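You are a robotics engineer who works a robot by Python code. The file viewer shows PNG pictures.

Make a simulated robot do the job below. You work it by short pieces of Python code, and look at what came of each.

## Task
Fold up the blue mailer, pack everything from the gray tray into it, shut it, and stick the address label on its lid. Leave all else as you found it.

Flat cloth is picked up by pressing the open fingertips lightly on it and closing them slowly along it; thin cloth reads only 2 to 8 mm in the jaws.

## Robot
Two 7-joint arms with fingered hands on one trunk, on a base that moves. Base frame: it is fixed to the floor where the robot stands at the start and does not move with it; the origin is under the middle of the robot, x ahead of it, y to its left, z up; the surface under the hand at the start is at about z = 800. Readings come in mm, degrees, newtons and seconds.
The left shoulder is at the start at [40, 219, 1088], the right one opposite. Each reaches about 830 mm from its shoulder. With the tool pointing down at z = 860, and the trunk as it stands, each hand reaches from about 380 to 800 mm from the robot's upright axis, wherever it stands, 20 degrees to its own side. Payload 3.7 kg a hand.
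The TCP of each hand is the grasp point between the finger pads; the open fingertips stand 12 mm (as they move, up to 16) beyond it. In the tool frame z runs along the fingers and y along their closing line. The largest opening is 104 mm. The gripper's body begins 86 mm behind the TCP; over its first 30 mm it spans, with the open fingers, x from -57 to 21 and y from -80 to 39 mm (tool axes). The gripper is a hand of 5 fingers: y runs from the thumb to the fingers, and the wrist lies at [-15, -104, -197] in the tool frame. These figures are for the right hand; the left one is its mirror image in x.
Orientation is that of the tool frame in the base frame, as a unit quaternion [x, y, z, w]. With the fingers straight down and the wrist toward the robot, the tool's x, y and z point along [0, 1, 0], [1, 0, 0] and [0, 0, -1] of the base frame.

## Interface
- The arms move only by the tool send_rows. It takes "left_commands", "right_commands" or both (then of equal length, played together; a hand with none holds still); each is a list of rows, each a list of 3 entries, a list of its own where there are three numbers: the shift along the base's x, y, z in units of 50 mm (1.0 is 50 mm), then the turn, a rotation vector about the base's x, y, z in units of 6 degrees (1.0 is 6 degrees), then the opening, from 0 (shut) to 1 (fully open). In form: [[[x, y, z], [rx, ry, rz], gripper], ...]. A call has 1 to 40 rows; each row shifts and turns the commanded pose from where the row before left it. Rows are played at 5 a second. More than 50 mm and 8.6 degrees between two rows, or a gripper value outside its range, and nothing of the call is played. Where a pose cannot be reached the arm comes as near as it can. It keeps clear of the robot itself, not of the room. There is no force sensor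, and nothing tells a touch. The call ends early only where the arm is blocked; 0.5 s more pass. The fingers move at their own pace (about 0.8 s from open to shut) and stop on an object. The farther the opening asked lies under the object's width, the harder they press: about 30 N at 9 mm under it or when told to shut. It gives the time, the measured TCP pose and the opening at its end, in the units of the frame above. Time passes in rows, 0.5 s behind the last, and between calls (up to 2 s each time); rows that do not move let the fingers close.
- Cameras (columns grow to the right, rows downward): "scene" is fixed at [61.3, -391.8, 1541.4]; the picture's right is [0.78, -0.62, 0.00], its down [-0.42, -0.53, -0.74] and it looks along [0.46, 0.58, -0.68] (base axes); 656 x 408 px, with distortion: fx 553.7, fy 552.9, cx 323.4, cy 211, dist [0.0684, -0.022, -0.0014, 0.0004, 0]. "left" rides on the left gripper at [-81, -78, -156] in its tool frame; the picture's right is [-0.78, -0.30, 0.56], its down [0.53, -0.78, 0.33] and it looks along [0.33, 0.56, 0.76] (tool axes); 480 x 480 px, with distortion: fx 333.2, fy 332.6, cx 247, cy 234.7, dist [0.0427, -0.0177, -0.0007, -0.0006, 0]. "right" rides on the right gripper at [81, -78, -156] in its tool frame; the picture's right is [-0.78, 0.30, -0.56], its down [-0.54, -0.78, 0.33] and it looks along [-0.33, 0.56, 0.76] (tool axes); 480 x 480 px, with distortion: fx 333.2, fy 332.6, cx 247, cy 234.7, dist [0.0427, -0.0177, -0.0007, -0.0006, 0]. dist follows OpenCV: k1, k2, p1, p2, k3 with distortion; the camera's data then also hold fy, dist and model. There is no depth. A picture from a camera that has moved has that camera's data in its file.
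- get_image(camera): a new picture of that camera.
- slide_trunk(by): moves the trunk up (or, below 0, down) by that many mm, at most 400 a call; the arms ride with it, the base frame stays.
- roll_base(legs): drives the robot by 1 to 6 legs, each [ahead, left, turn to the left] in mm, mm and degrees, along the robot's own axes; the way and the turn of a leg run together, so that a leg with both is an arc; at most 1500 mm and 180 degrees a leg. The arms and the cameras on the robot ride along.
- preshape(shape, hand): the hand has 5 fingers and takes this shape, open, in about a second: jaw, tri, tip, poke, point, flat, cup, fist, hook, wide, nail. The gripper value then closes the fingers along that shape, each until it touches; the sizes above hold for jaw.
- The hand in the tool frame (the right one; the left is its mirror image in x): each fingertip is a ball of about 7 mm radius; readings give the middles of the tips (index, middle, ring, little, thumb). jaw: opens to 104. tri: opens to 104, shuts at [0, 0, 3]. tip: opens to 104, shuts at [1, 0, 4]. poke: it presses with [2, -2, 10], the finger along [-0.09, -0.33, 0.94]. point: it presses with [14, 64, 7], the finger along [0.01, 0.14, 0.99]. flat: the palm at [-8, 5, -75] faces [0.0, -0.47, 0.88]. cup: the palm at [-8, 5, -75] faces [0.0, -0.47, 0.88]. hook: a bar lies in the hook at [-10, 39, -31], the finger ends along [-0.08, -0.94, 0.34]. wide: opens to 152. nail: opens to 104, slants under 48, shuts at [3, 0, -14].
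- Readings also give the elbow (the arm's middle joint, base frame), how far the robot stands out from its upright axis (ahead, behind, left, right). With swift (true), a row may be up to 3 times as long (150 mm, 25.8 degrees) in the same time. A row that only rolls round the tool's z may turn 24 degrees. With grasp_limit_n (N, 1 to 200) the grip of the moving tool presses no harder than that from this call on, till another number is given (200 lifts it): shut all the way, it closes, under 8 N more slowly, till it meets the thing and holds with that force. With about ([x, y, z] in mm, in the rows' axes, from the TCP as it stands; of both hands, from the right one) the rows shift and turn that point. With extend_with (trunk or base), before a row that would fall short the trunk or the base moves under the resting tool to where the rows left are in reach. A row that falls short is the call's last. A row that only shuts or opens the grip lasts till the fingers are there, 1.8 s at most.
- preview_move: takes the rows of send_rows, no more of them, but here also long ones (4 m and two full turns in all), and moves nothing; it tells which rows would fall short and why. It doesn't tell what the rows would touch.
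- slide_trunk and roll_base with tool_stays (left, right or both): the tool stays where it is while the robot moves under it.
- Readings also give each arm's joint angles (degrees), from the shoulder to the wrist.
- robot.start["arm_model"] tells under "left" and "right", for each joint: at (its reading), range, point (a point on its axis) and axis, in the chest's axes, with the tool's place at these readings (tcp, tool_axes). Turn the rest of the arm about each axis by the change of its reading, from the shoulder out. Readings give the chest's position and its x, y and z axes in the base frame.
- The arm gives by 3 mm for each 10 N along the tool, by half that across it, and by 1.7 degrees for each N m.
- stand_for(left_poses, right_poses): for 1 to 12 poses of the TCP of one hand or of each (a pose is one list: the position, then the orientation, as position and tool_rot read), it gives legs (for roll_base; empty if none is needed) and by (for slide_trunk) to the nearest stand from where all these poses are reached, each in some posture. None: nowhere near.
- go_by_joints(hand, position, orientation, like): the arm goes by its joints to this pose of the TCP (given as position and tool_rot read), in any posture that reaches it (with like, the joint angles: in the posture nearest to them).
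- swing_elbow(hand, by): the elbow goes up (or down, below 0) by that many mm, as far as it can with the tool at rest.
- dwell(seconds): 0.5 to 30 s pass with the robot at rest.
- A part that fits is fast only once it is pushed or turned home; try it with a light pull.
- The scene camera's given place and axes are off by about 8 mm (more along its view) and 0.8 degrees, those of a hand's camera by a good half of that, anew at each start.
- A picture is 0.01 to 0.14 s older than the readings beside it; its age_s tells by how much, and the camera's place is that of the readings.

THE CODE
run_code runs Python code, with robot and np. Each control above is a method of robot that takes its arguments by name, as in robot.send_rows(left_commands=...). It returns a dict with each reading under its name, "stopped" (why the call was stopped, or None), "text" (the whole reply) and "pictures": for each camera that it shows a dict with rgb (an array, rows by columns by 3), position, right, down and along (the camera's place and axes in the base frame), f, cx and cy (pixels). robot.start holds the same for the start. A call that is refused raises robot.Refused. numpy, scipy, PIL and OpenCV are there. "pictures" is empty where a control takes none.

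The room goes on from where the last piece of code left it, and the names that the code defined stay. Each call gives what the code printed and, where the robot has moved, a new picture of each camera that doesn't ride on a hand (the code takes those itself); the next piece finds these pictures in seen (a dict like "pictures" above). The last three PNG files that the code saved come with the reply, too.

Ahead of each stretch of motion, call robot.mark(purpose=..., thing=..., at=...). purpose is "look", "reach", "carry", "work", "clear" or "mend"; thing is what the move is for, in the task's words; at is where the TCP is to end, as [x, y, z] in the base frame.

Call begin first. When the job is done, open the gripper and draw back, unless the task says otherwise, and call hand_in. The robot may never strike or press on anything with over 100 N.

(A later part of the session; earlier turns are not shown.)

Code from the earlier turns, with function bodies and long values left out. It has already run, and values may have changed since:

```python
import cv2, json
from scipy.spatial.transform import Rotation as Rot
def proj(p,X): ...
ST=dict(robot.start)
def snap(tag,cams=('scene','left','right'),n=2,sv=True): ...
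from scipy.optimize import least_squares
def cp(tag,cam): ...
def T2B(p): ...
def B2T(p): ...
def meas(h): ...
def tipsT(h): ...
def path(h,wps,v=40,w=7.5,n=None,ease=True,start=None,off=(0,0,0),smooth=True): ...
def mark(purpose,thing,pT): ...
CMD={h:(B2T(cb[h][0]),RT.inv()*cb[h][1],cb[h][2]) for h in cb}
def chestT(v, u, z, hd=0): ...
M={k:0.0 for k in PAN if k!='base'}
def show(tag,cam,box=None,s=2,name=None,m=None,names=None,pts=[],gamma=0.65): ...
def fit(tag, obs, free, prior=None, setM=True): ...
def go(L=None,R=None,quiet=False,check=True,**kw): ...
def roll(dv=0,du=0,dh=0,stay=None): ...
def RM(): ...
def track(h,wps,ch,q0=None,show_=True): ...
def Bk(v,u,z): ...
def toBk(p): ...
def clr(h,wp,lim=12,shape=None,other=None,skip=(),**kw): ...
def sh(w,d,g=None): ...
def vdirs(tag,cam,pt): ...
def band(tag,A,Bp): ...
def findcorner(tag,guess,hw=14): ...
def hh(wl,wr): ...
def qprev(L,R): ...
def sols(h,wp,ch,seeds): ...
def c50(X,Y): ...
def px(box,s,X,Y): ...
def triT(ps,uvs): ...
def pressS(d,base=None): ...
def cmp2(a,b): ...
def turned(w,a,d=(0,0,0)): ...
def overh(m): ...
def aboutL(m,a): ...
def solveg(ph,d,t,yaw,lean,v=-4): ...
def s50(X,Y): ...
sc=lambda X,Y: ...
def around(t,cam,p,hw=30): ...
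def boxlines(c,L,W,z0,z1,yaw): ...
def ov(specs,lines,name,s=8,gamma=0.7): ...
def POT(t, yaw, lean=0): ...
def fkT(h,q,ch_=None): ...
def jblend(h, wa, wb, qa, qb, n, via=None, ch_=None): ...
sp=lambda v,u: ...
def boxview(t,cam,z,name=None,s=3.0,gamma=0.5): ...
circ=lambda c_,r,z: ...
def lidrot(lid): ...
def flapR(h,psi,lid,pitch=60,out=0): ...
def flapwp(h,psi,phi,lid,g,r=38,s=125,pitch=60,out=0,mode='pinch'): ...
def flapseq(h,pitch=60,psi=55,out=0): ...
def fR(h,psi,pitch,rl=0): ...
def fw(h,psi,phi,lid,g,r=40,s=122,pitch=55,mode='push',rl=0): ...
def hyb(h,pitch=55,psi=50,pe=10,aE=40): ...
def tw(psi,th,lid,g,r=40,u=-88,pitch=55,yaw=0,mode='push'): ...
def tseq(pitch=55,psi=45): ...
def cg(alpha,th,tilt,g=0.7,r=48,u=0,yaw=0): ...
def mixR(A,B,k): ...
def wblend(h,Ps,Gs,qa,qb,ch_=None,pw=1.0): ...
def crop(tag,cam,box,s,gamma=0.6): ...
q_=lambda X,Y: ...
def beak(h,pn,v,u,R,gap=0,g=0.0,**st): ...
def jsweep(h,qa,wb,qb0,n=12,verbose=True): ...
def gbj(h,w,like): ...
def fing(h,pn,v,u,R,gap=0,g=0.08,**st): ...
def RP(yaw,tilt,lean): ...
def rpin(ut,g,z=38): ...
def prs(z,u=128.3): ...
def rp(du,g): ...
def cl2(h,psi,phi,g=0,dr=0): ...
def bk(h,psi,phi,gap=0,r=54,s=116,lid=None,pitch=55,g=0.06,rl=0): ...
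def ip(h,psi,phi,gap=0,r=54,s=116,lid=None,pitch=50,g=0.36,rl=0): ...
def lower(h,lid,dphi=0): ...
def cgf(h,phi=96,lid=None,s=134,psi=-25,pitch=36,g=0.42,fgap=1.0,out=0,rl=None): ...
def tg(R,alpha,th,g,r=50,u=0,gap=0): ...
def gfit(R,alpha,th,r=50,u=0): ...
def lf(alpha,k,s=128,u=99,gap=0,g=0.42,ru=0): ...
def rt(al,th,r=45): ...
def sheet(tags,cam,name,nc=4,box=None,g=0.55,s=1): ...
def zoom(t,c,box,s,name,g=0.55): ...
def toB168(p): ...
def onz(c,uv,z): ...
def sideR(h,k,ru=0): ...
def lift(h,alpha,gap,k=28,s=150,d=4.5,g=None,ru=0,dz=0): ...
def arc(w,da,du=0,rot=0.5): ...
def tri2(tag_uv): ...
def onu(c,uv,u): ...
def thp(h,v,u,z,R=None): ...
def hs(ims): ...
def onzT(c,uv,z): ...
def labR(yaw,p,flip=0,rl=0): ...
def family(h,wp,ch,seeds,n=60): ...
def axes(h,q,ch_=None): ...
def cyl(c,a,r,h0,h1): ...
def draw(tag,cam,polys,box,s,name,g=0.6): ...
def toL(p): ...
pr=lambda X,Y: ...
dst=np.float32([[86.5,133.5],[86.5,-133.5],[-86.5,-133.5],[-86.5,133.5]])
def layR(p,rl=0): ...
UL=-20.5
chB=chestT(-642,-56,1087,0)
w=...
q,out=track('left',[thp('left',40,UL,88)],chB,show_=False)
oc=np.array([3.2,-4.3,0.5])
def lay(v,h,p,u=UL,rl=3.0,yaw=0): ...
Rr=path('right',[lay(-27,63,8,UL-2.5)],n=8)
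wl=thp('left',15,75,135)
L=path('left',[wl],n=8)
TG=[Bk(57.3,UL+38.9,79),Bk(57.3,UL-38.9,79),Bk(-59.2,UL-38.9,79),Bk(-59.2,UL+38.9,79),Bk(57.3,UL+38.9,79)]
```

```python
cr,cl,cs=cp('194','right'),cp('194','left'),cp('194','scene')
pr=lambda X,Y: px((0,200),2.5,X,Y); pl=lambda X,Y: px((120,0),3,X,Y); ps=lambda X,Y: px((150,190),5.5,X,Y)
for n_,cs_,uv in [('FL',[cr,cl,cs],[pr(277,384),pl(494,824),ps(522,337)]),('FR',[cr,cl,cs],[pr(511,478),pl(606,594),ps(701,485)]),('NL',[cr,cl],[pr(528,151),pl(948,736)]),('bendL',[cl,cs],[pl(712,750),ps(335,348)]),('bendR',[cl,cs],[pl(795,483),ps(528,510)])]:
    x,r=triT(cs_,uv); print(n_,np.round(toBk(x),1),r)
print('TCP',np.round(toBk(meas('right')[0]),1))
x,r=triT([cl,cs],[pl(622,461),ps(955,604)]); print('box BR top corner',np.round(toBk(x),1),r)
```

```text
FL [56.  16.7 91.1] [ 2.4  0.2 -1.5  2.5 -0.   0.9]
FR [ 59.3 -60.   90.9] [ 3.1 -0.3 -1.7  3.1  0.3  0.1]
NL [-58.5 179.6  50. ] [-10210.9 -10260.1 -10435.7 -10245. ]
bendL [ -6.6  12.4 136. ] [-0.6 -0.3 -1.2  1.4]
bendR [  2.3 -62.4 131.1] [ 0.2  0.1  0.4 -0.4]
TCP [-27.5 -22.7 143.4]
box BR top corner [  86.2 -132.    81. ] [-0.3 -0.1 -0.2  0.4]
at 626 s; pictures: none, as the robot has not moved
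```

```python
oc=np.array([3.6,-4.6,-0.9])
def lay2(v,h,p): return lay(v,h,p,-19.6,3.0,-1.5)
W=[lay2(-27.5,53,8),lay2(-34.5,44,9),lay2(-39,35,13),lay2(-42.3,23.5,19)]
Rr=path('right',W,n=9)
for w in Rr[-3:]: print(clr('right',sh(w,-oc),10))
mark('carry','address label',Rr[-1][0])
go(None,Rr)
print('TCP',np.round(toBk(meas('right')[0]),1))
snap('195',sv=False,n=3)
draw('195','right',[TG],(0,200,400,480),2.5,'c.png'); draw('195','left',[TG],(180,100,480,370),3.5,'b.png'); draw('195','scene',[TG],(150,190,340,360),5.5,'a.png')
```

```text
front:th3 6, lid:th4 7, tuck:th3 8
front:th3 4, lid:th4 5, tuck:th3 7
front:th3 3, lid:th4 4, tuck:th4 6
t 627.8 stopped None base [-293.1, 48.8, 11.6] chest z 1090.4
left T [-22.9 -31.1 142.6] dev [-2.2  3.  -2.3] rot [0.1 0.2 0. ] w 44.4 q [77, 24, -61, 65, 96, -60, -17]
    idx [-10.1 -57.5 147.5] mid [  2.7 -47.9 143.5] thumb [-40.7  -8.9 131.8] tool [-5.4, 29.0, 3.8] [0.4, -30.2, 3.4]
right T [-107.1 -101.1   99.5] dev [-4.7  3.3 -2.1] rot [-0.6  0.2 -0.2] w 1.3 q [50, 21, -89, 106, -57, -94, 95]
    idx [-101.8  -97.1  104.3] mid [-103.3 -113.4  106.1] thumb [-106.1 -100.8   94.8] tool [4.9, 5.9, 3.0] [0.3, -4.1, 2.5]
TCP [-43.3 -21.   99.5]
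at 628 s; pictures: scene, c.png, b.png, a.png
```

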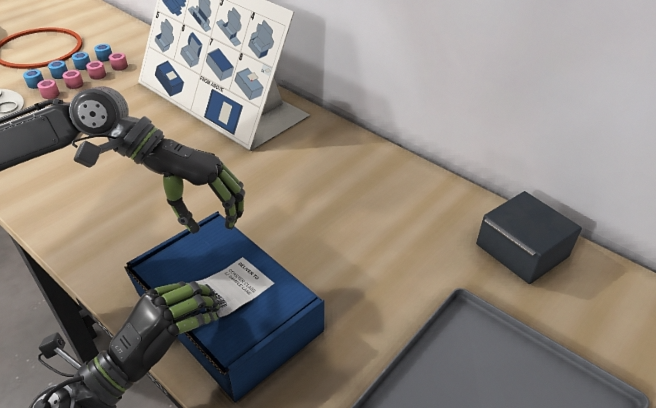

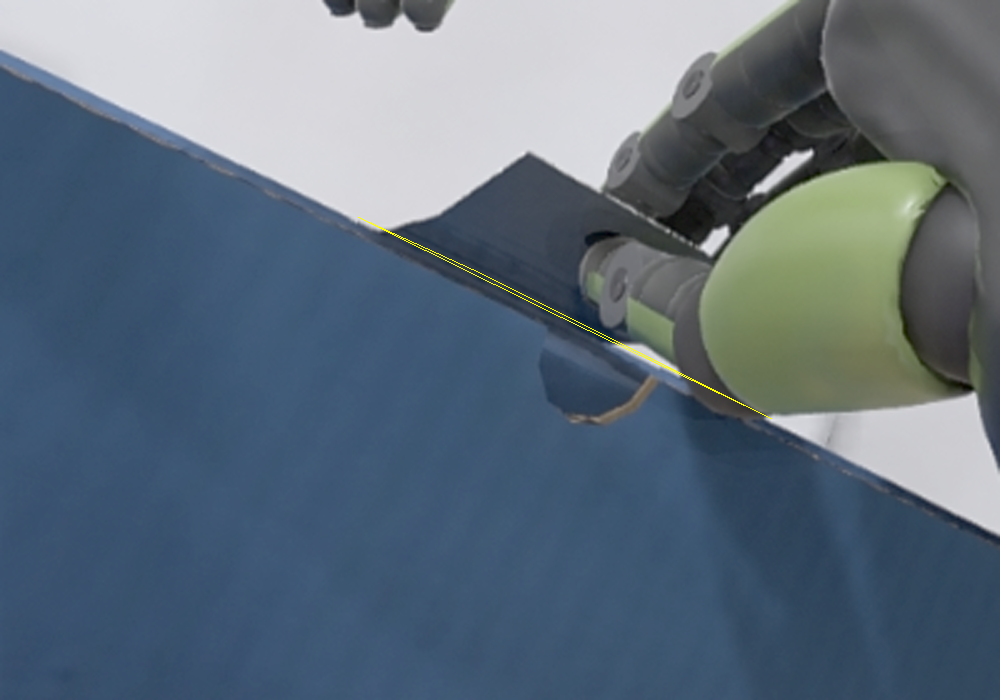

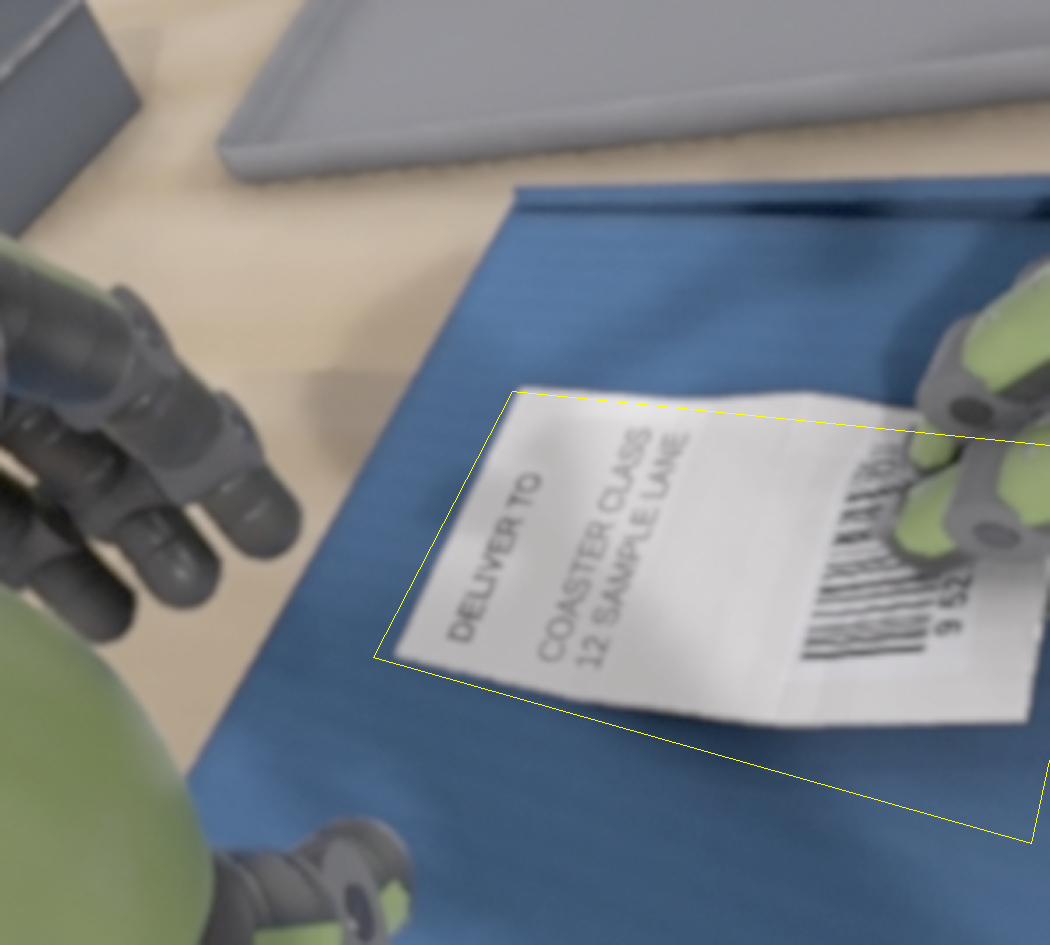

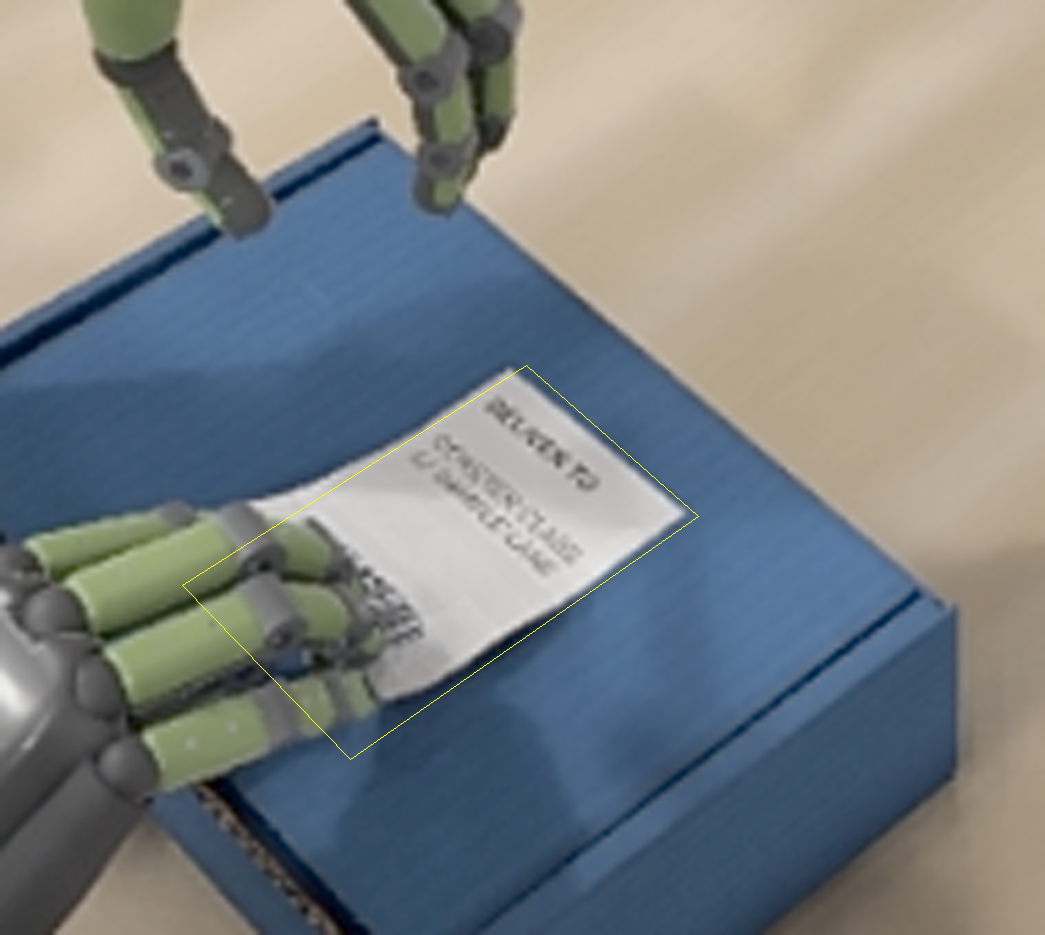

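```python
ocl=np.array([2.2,-3,2.0])
def lt(v,u,z): return sh(thp('left',v,u,z),ocl)
La=[lt(32,10,118),lt(40,UL,98),lt(40,UL,92)]
L=path('left',La,n=7); L+=path('left',[lt(40,UL,84.5)],n=3,start=L[-1],ease=False)
Rr=path('right',[sh(CMD['right'],RM().apply([2.6,0.3,1.2]))],n=3,ease=False)
print(qprev(L,Rr),min(hh(w,Rr[-1])[0] for w in L))
mark('work','address label',L[-1][0])
go(L,Rr)
print('left thumb',np.round(toBk(tipsT('left')[4]),1))
snap('196',sv=False,n=3)
draw('196','right',[TG],(0,200,400,480),2.5,'c.png'); draw('196','left',[TG],(180,180,480,480),3.2,'b.png'); draw('196','scene',[TG],(150,190,340,360),5.5,'a.png')
```

```text
ok 52
t 630.2 stopped None base [-293.2, 48.8, 11.6] chest z 1089.0
left T [  -5.5 -132.9  101.1] dev [-1.3  1.9  4.7] rot [0.3 0.2 0.1] w 44.6 q [76, 7, -64, 50, 92, -53, -19]
    idx [   7.3 -159.3  105.8] mid [  20.  -149.6  101.9] thumb [ -23.8 -112.4   91.4] tool [-5.4, 29.0, 3.8] [-1.1, -28.9, 3.1]
right T [-104.4 -100.6  100.3] dev [-4.6  3.8 -2.5] rot [-0.5  0.1  0. ] w 1.2 q [50, 21, -89, 105, -57, -94, 95]
    idx [-99.  -96.6 105.1] mid [-100.5 -112.8  106.9] thumb [-103.3 -100.2   95.6] tool [4.9, 5.9, 3.0] [0.3, -4.1, 2.5]
left thumb [ 40.8 -23.   91.4]
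at 630 s; pictures: scene, c.png, b.png, a.png
```

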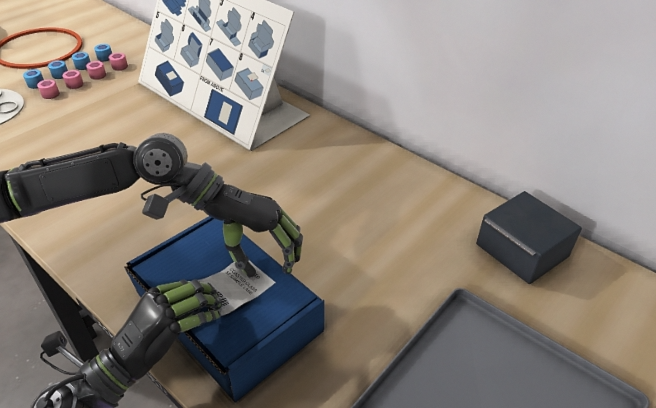

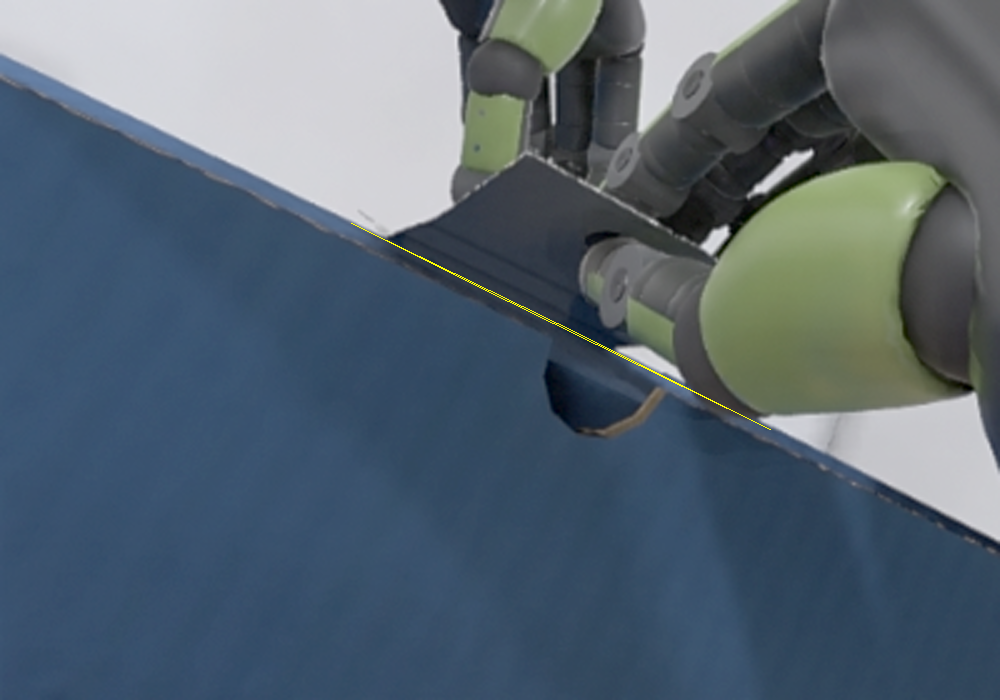

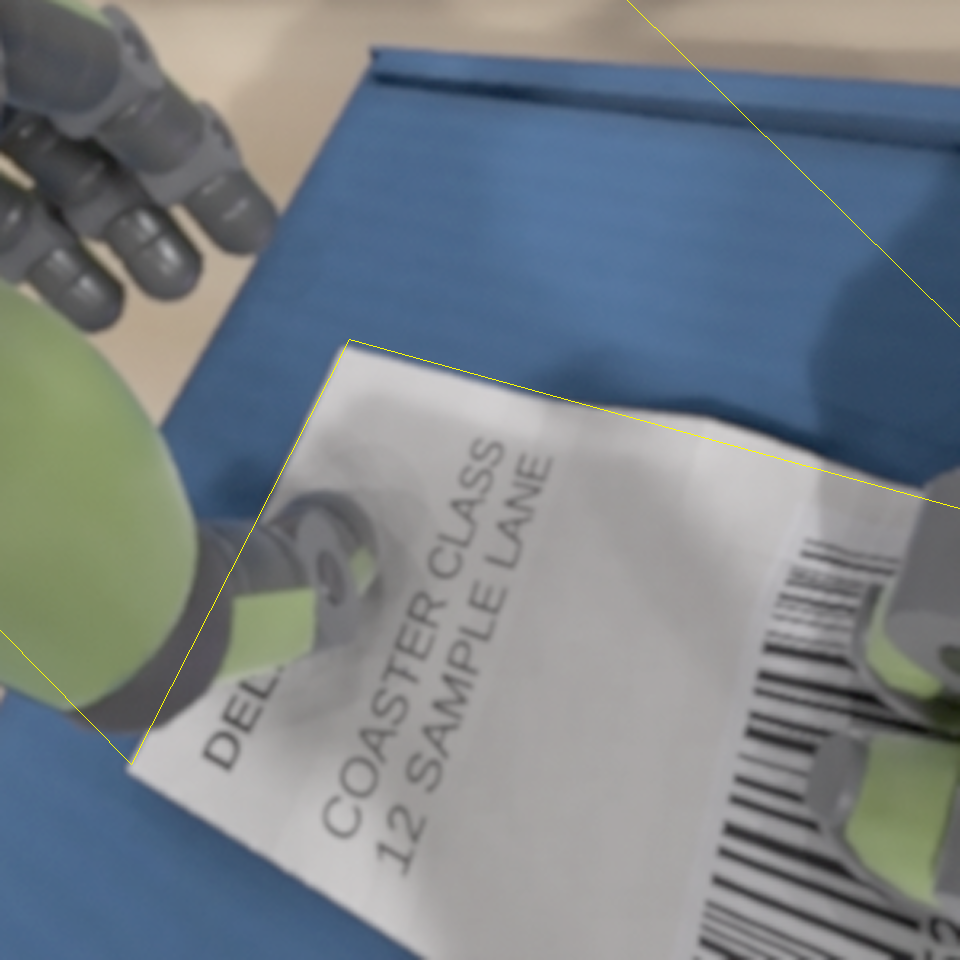

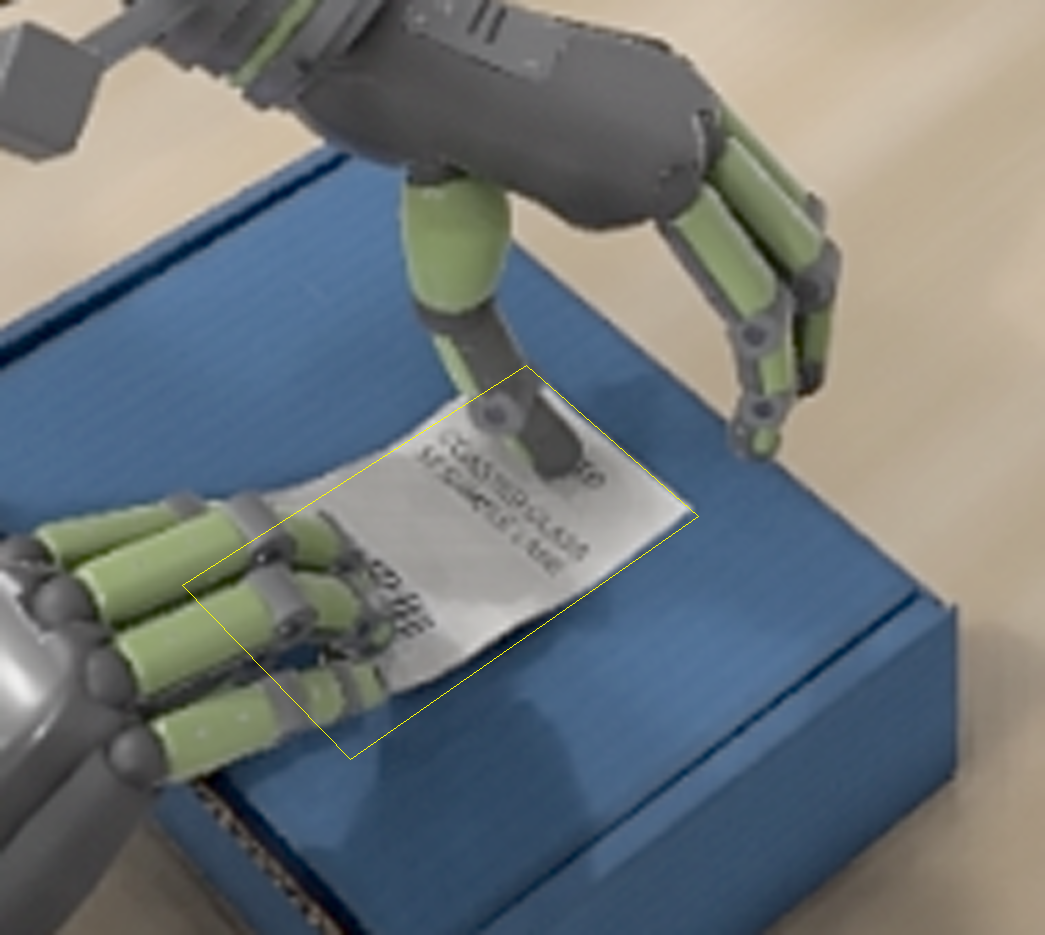

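```python
c=CMD['right']
r1=sh(c,[0,0,4],0.10); r2=sh(c,RM().apply([-4,0,6]),0.16); r3=sh(c,RM().apply([-22,0,8]),0.16); r4=sh(c,RM().apply([-40,-4,14]),0.2)
r5=(c[0]+RM().apply([-48,-70,60]),labR(M['yaw']+5,30),0.5); r6=(c[0]+RM().apply([-25,-165,105]),labR(M['yaw']+12,42),0.8)
Rr=[r1,r2,r2]+path('right',[r3,r4],n=4,start=r2,ease=False)+path('right',[r5,r6],v=32,start=r4)
for w in Rr: print(np.round(toBk(w[0])),round(w[2],2),clr('right',sh(w,-oc),8))
print(qprev(None,Rr))
```

```text
[-36. -23. 107.] 0.1 front:th3 6, lid:th5 5
[-40. -23. 109.] 0.16 front:th3 7, lid:th5 5, tuck:th4 7
[-40. -23. 109.] 0.16 front:th3 7, lid:th5 5, tuck:th4 7
[-49. -23. 110.] 0.16 front:th4 6, lid:th5 6, tuck:th4 8
[-58. -24. 111.] 0.16 lid:th5 7
[-67. -25. 113.] 0.18 
[-76. -27. 117.] 0.2 
[-78. -38. 125.] 0.25 
[-83. -57. 139.] 0.34 
[-84. -81. 155.] 0.44 
[ -82. -105.  169.] 0.54 
[ -78. -129.  182.] 0.62 
[ -72. -155.  194.] 0.7 
[ -65. -177.  203.] 0.76 
[ -61. -188.  208.] 0.8 
ok
at 630 s; pictures: scene
```

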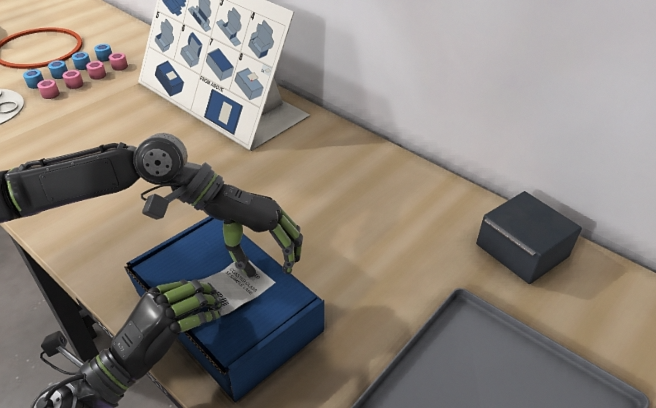

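```python
mark('clear','address label',Rr[-1][0])
rest=Rr[7:]
go(None,Rr[:7])
snap('197',sv=False,n=3)
draw('197','right',[TG],(0,200,400,480),2.5,'c.png'); draw('197','left',[],(180,180,480,480),3.2,'b.png'); draw('197','scene',[TG],(150,190,340,360),5.5,'a.png')
```

```text
t 632.8 stopped None base [-293.2, 48.8, 11.6] chest z 1086.5
left T [  -7.  -133.8   99.2] dev [-2.7  1.   2.8] rot [0.2 0.3 0.2] w 44.2 q [77, 7, -64, 49, 93, -53, -19]
    idx [   5.9 -160.1  104. ] mid [  18.6 -150.5  100. ] thumb [ -24.9 -112.9   89.6] tool [-5.4, 29.0, 3.8] [-0.5, -29.0, 2.8]
right T [-143.5  -98.9  116.4] dev [-3.5  5.1 -0.4] rot [-0.5  0.1  0. ] w 20.2 q [50, 22, -90, 113, -59, -99, 89]
    idx [-133.4  -94.9  130.9] mid [-136.3 -111.3  130.9] thumb [-146.9  -97.4   98.1] tool [5.9, 16.6, 4.3] [0.2, -18.5, 2.6]
at 633 s; pictures: scene, c.png, b.png, a.png
```

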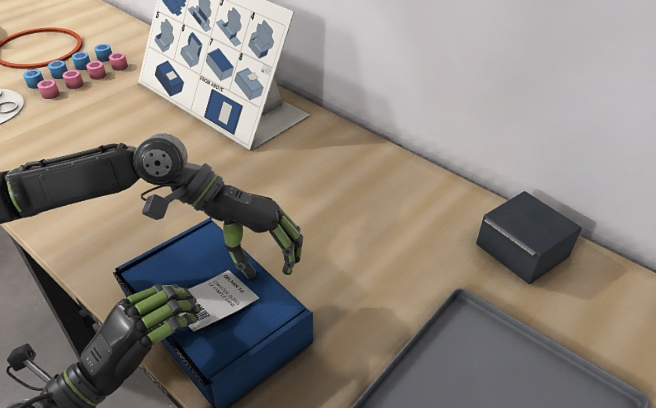

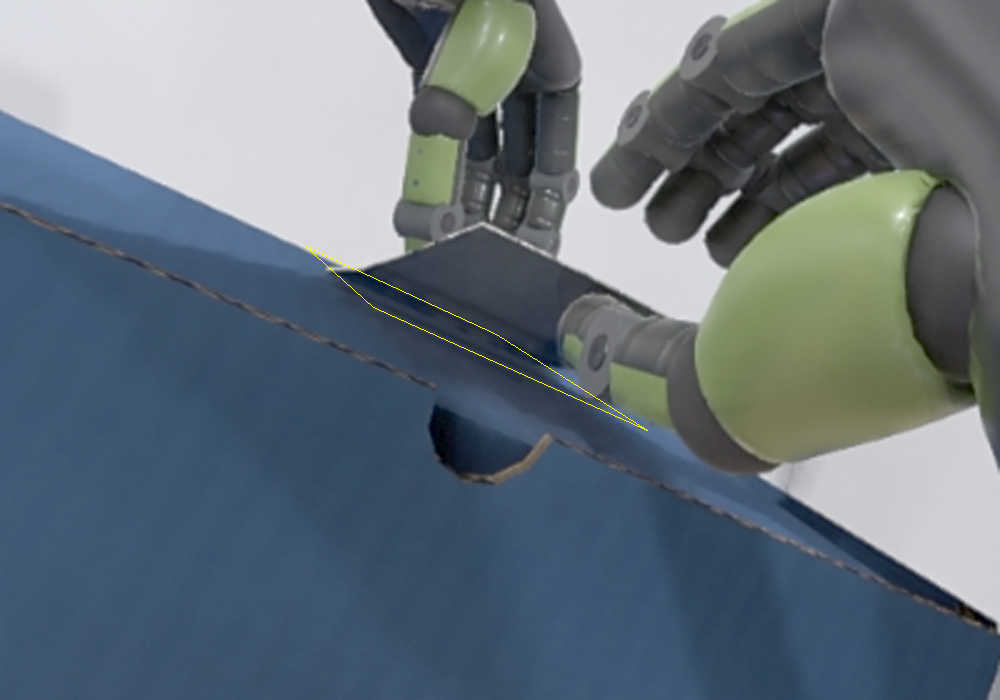

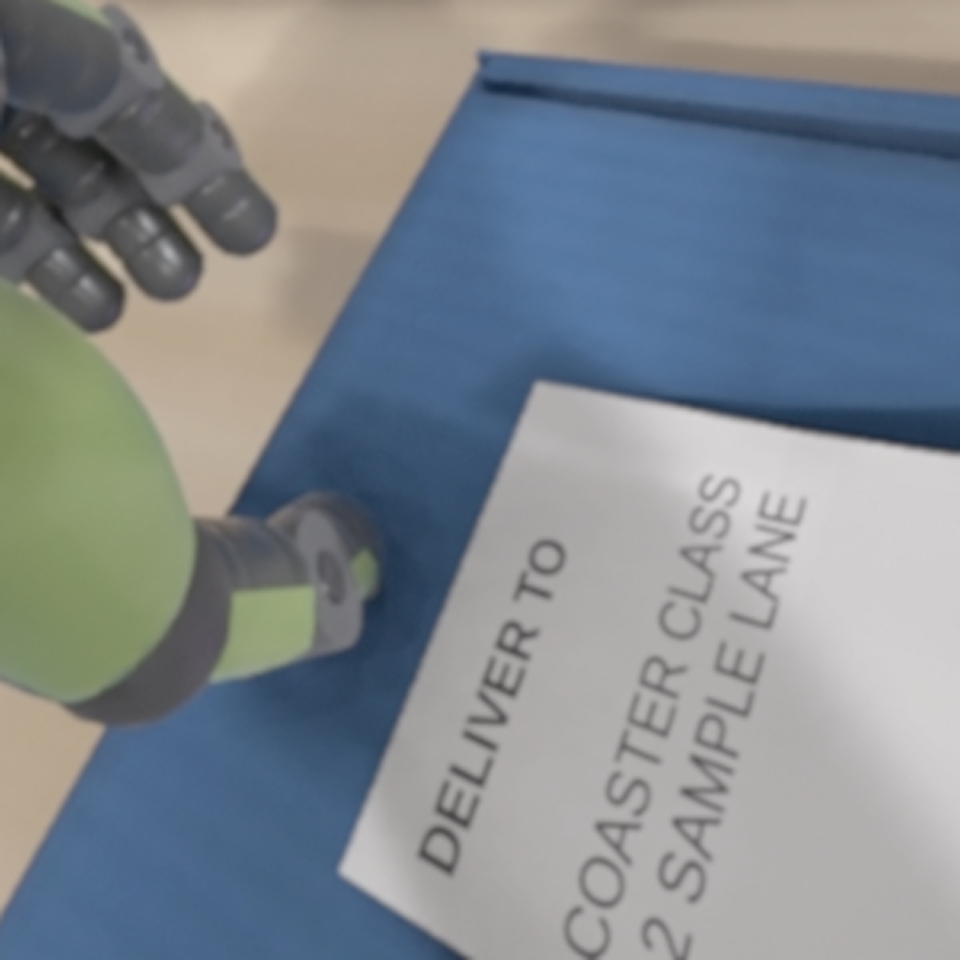

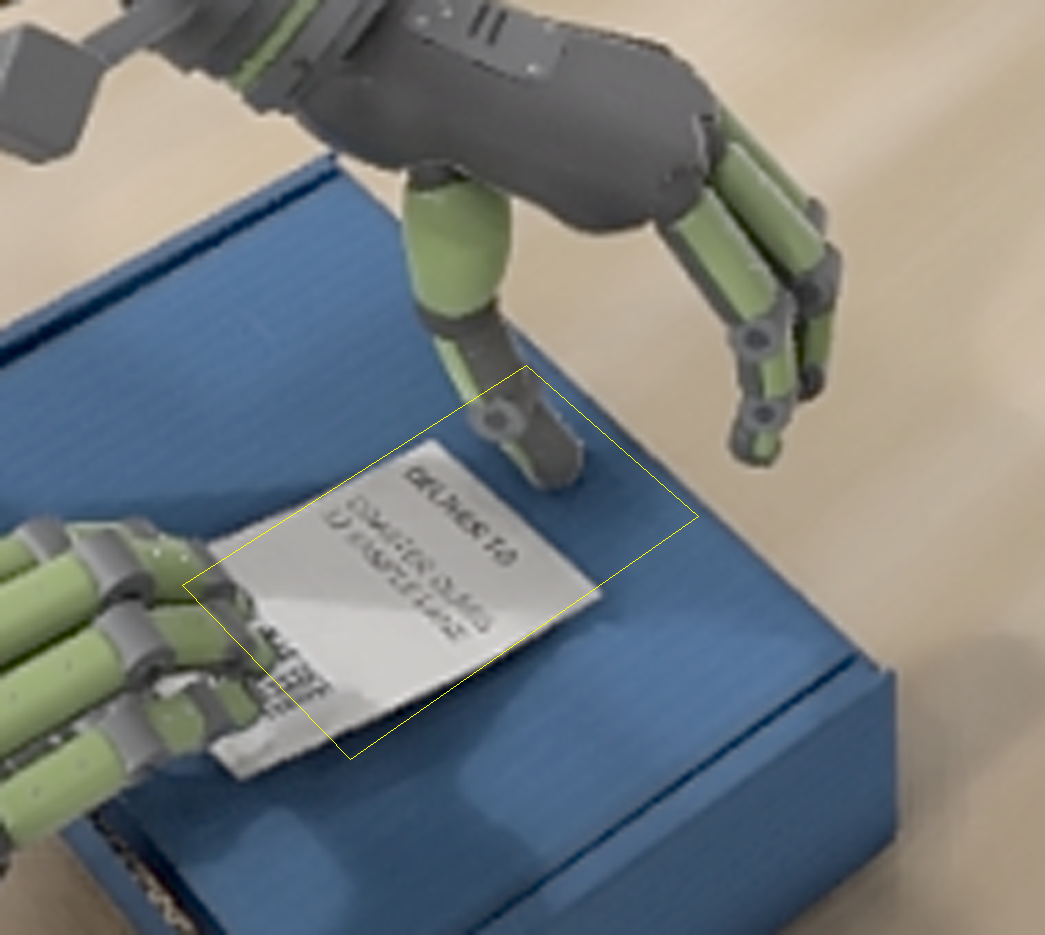

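```python
snap('198',sv=False,n=5)
zoom('198','right',(170,260,310,400),7,'a.png',0.5); zoom('196','right',(170,240,310,380),7,'b.png',0.5); zoom('198','scene',(100,200,330,408),4.6,'c.png',0.55)
print(ST['text'][:1500])
```

```text
time_s: 0.0
left_position: [498.8, 317.1, 1087.1]
left_tool_rot: [0.707, 0.707, 0.0, 0.0]
left_gripper_width: 103.3
left_shape: jaw
left_fingertips: [[-4.9, 58.2, 3.1], [10.8, 58.9, 4.3], [27.3, 60.0, -0.3], [43.0, 56.8, -19.1], [0.0, -59.5, 1.8]]
left_joint angles: [77.1, 48.9, -29.1, 101.1, 61.7, -111.9, 29.7]
left_elbow: [253.5, 451.1, 1056.3]
right_position: [468.1, -128.9, 1054.1]
right_tool_rot: [0.707, 0.707, 0.0, 0.0]
right_gripper_width: 103.9
right_shape: jaw
right_fingertips: [[5.6, 57.9, 3.1], [-10.2, 58.7, 3.5], [-27.5, 58.7, -0.2], [-43.7, 57.1, -19.2], [-0.1, -59.1, 2.8]]
right_joint angles: [92.7, 36.6, -59.6, 113.5, -112.5, 107.3, -113.9]
right_elbow: [307.6, -396.5, 1112.1]
trunk travel left (down, up): [-325.0, 146.0]
robot x, y, heading: [1.8, 0.1, -0.1]
stands out: [574.0, 386.0, 531.0, 468.0]
chest position: [2.7, 0.1, 1087.3]
chest axes: [[1.0, 0.0, -0.002], [0.0, 1.0, -0.0007], [0.002, 0.0007, 1.0]]
at 633 s; pictures: a.png, b.png, c.png
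```

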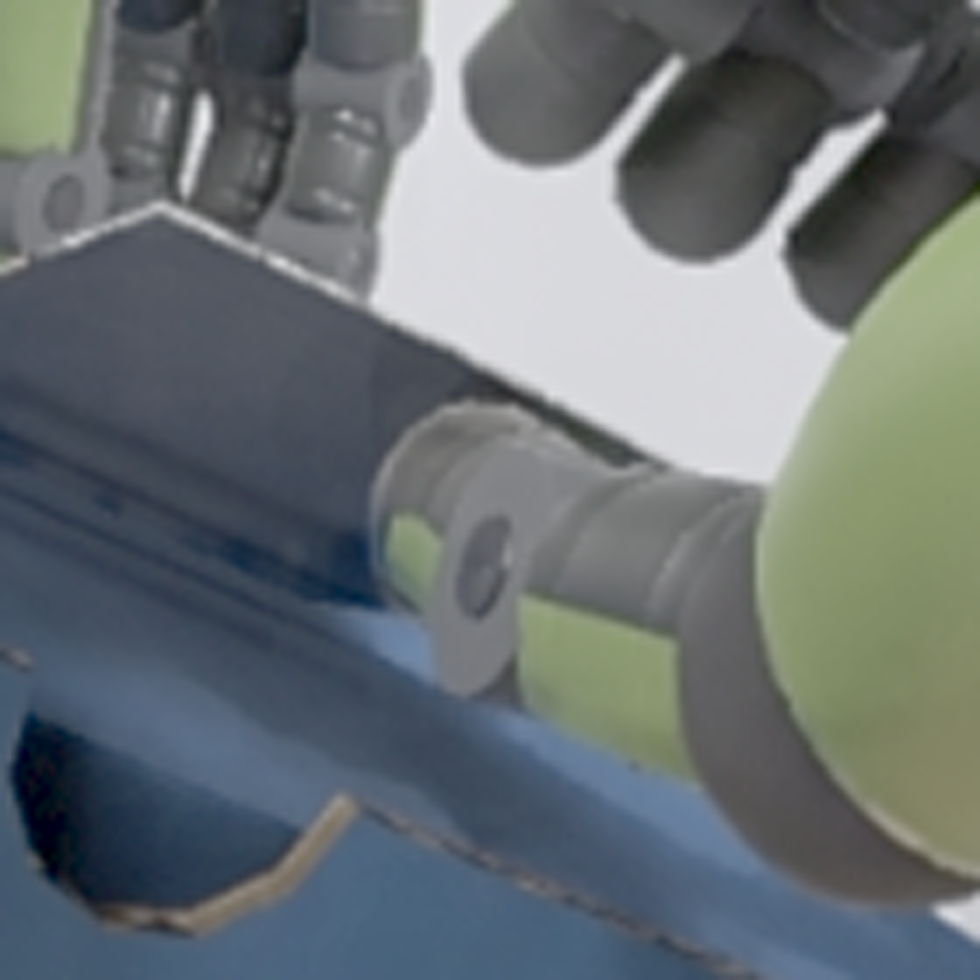

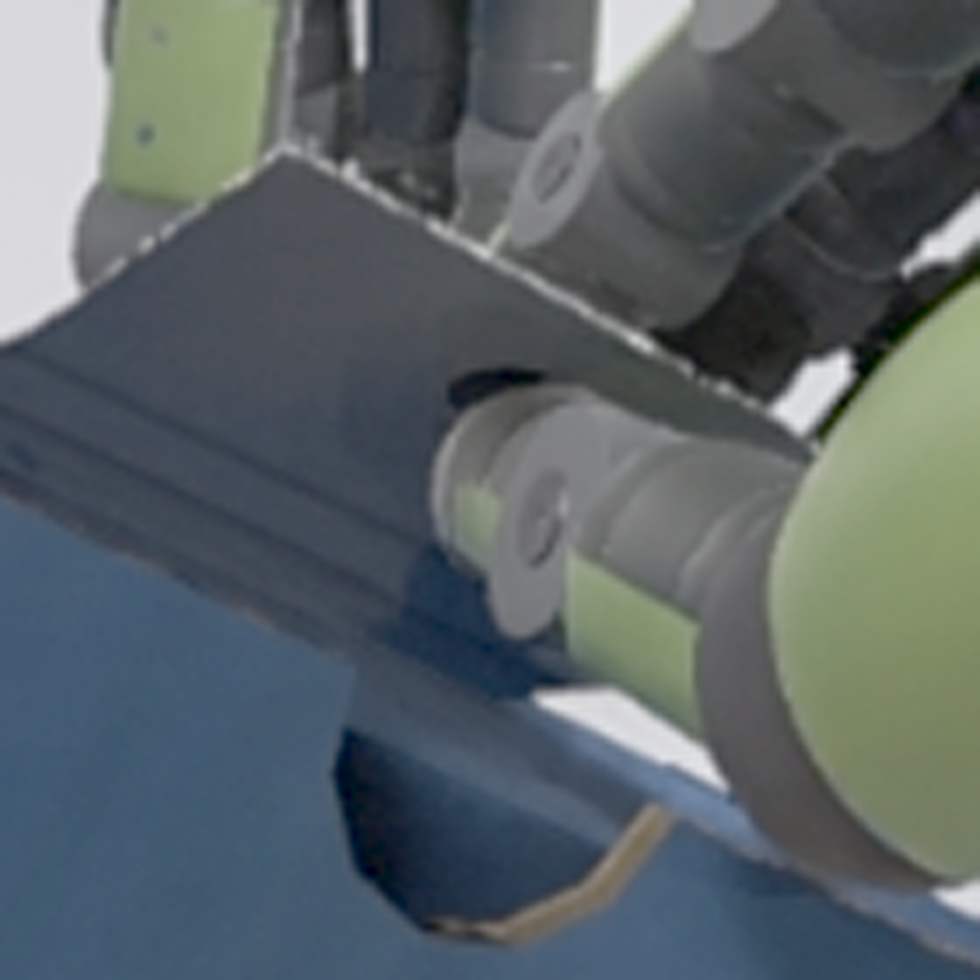

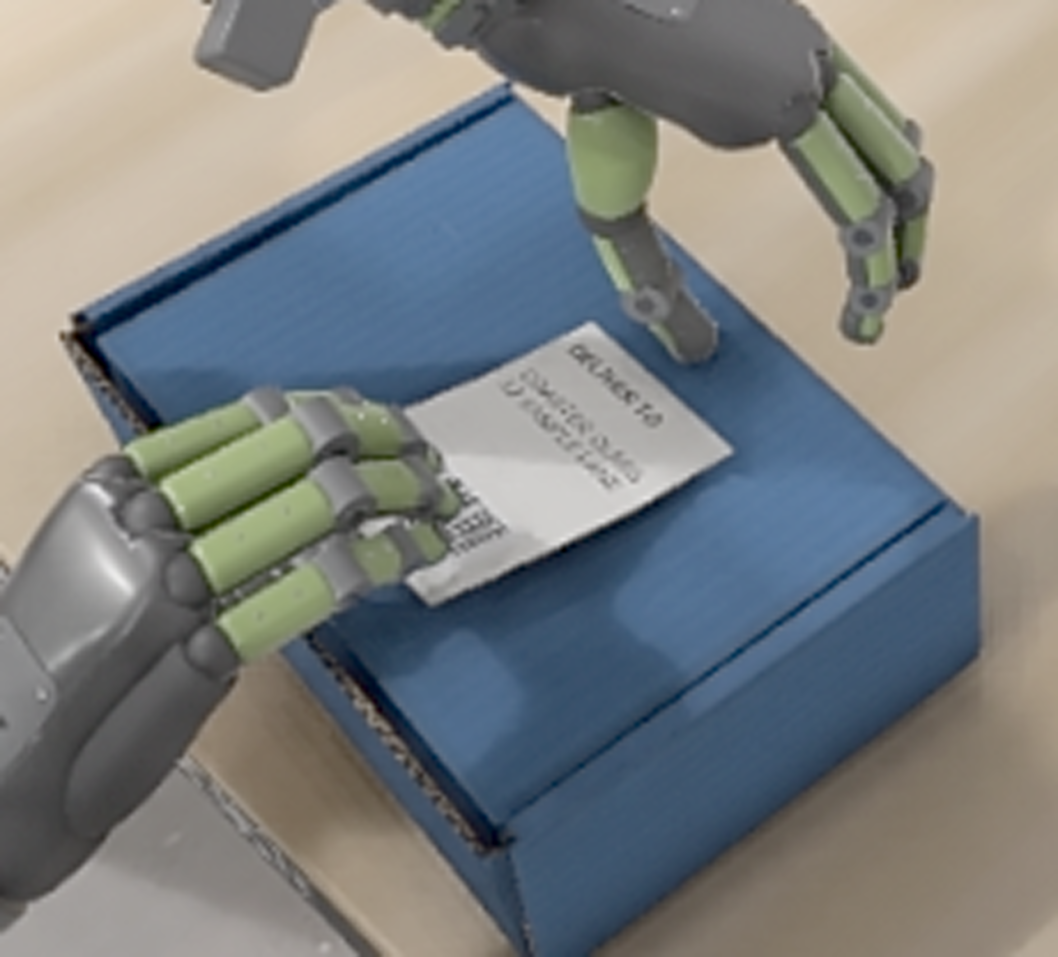

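```python
ps=lambda X,Y: px((100,200),4.6,X,Y)
obs=[('scene','front',-163.5,129.5,ps(66,337)),('scene','sR',86.5,-132.5,ps(978,652)),('scene','sR',86.5,-210,ps(976,513)),('scene','sL',86.5,210,ps(508,84)),('scene','front',-163.5,-129.5,ps(497,850)),
('right','front',-163.5,-11.5,px((170,260),7,348,797)),('left','sR',86.5,-210,px((180,180),3.2,482,53))]
Mold=dict(M)
fit('198',obs,['dv','du','yaw'])
cr,cl,cs=cp('198','right'),cp('198','left'),cp('198','scene')
pl=lambda X,Y: px((180,180),3.2,X,Y)
for n_,cs_,uv in [('FL',[cl,cs],[pl(340,872),ps(592,322)]),('FR',[cl,cs],[pl(538,380),ps(735,450)])]:
    x,r=triT(cs_,uv); print(n_,np.round(toBk(x),1),r)
def onuu(c,uv,u):
    s=least_squares(lambda x:proj(c,T2B(Bk(x[0],u,x[1])))[0]-uv,[-60,100]); return np.round(s.x,1)
for u in (14,18,22): print('NL if u',u,onuu(cr,px((170,260),7,162,205),u))
for u in (-56,-60,-64): print('NR if u',u,onuu(cs,ps(431,604),u))
print('right thumb',np.round(toBk(tipsT('right')[4]),1),'left thumb',np.round(toBk(tipsT('left')[4]),1))
print('front corners T',np.round(Bk(-85.5,132.5,0)),np.round(Bk(-85.5,-132.5,0)),'edge',-206+0.054*Bk(-85.5,132.5,0)[1],-206+0.054*Bk(-85.5,-132.5,0)[1])
```

```text
{'dv': -82.0, 'du': -81.4, 'yaw': -8.7} res [3.  0.4 0.5 1.9 2.2 7.3 2.5]
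FL [40.2 12.1 81.4] [ 0.1  0.   0.3 -0.3]
FR [ 44.1 -63.3  81. ] [ 0.1  0.   0.2 -0.2]
NL if u 14 [-79.8 103.1]
NL if u 18 [-93.4 102.2]
NL if u 22 [-107.1  101.4]
NR if u -56 [-63.   89.9]
NR if u -60 [-64.4  95.7]
NR if u -64 [-65.9 101.4]
right thumb [-61.8 -25.6  98.1] left thumb [ 61.2 -22.5  89.6]
front corners T [-147.   62.    0.] [-186. -200.    0.] edge -202.6269652082852 -216.7734048771635
at 633 s; pictures: none, as the robot has not moved
```

```python
c=CMD['right']
r1=sh(c,RM().apply([3,0,-1]),0.14); r2=sh(c,RM().apply([5,0,-3]),0.07); r3=sh(c,RM().apply([5,0,-3]),0.0)
L=path('left',[sh(CMD['left'],[0,0,10]),sh(CMD['left'],RM().apply([-8,8,26]))],n=2,ease=False)
mark('mend','address label',r3[0])
go(L,[r1,r2],quiet=True,grasp_limit_n=9)
t0=ST['time_s']; go(None,[r3]); print('dt',ST['time_s']-t0)
print('TCP',np.round(toBk(meas('right')[0]),1))
snap('199',sv=False,n=3)
TG=[Bk(57.3,UL+38.9,81),Bk(57.3,UL-38.9,81),Bk(-59.2,UL-38.9,81),Bk(-59.2,UL+38.9,81),Bk(57.3,UL+38.9,81)]
zoom('199','right',(130,220,310,400),5,'a.png',0.5); draw('199','left',[TG[:3]],(180,180,480,480),3.2,'b.png'); draw('199','scene',[TG],(130,210,320,380),5.5,'c.png')
```

```text
t 634.4 stopped None base [-293.2, 48.8, 11.6] chest z 1088.1
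left T [ -12.4 -124.1  119.7] dev [-1.4  1.5 -2.7] rot [0.2 0.1 0. ] w 44.2 q [78, 11, -66, 55, 94, -54, -16]
    idx [   0.4 -150.6  124.5] mid [  13.2 -141.   120.6] thumb [ -30.2 -102.   108.9] tool [-5.4, 29.0, 3.8] [0.3, -30.2, 3.5]
right T [-139.2 -100.5  113.7] dev [-4.2  4.2 -0.1] rot [-0.5  0.1 -0.2] w 9.8 q [50, 22, -90, 112, -59, -98, 90]
    idx [-133.1  -95.5  120.8] mid [-134.1 -113.   122. ] thumb [-141.   -99.6  110.1] tool [6.1, 8.2, 2.9] [0.5, -4.0, -0.6]
dt 0.6999999999999318
TCP [-53.7 -27.5 113.7]
at 634 s; pictures: scene, a.png, b.png, c.png
```

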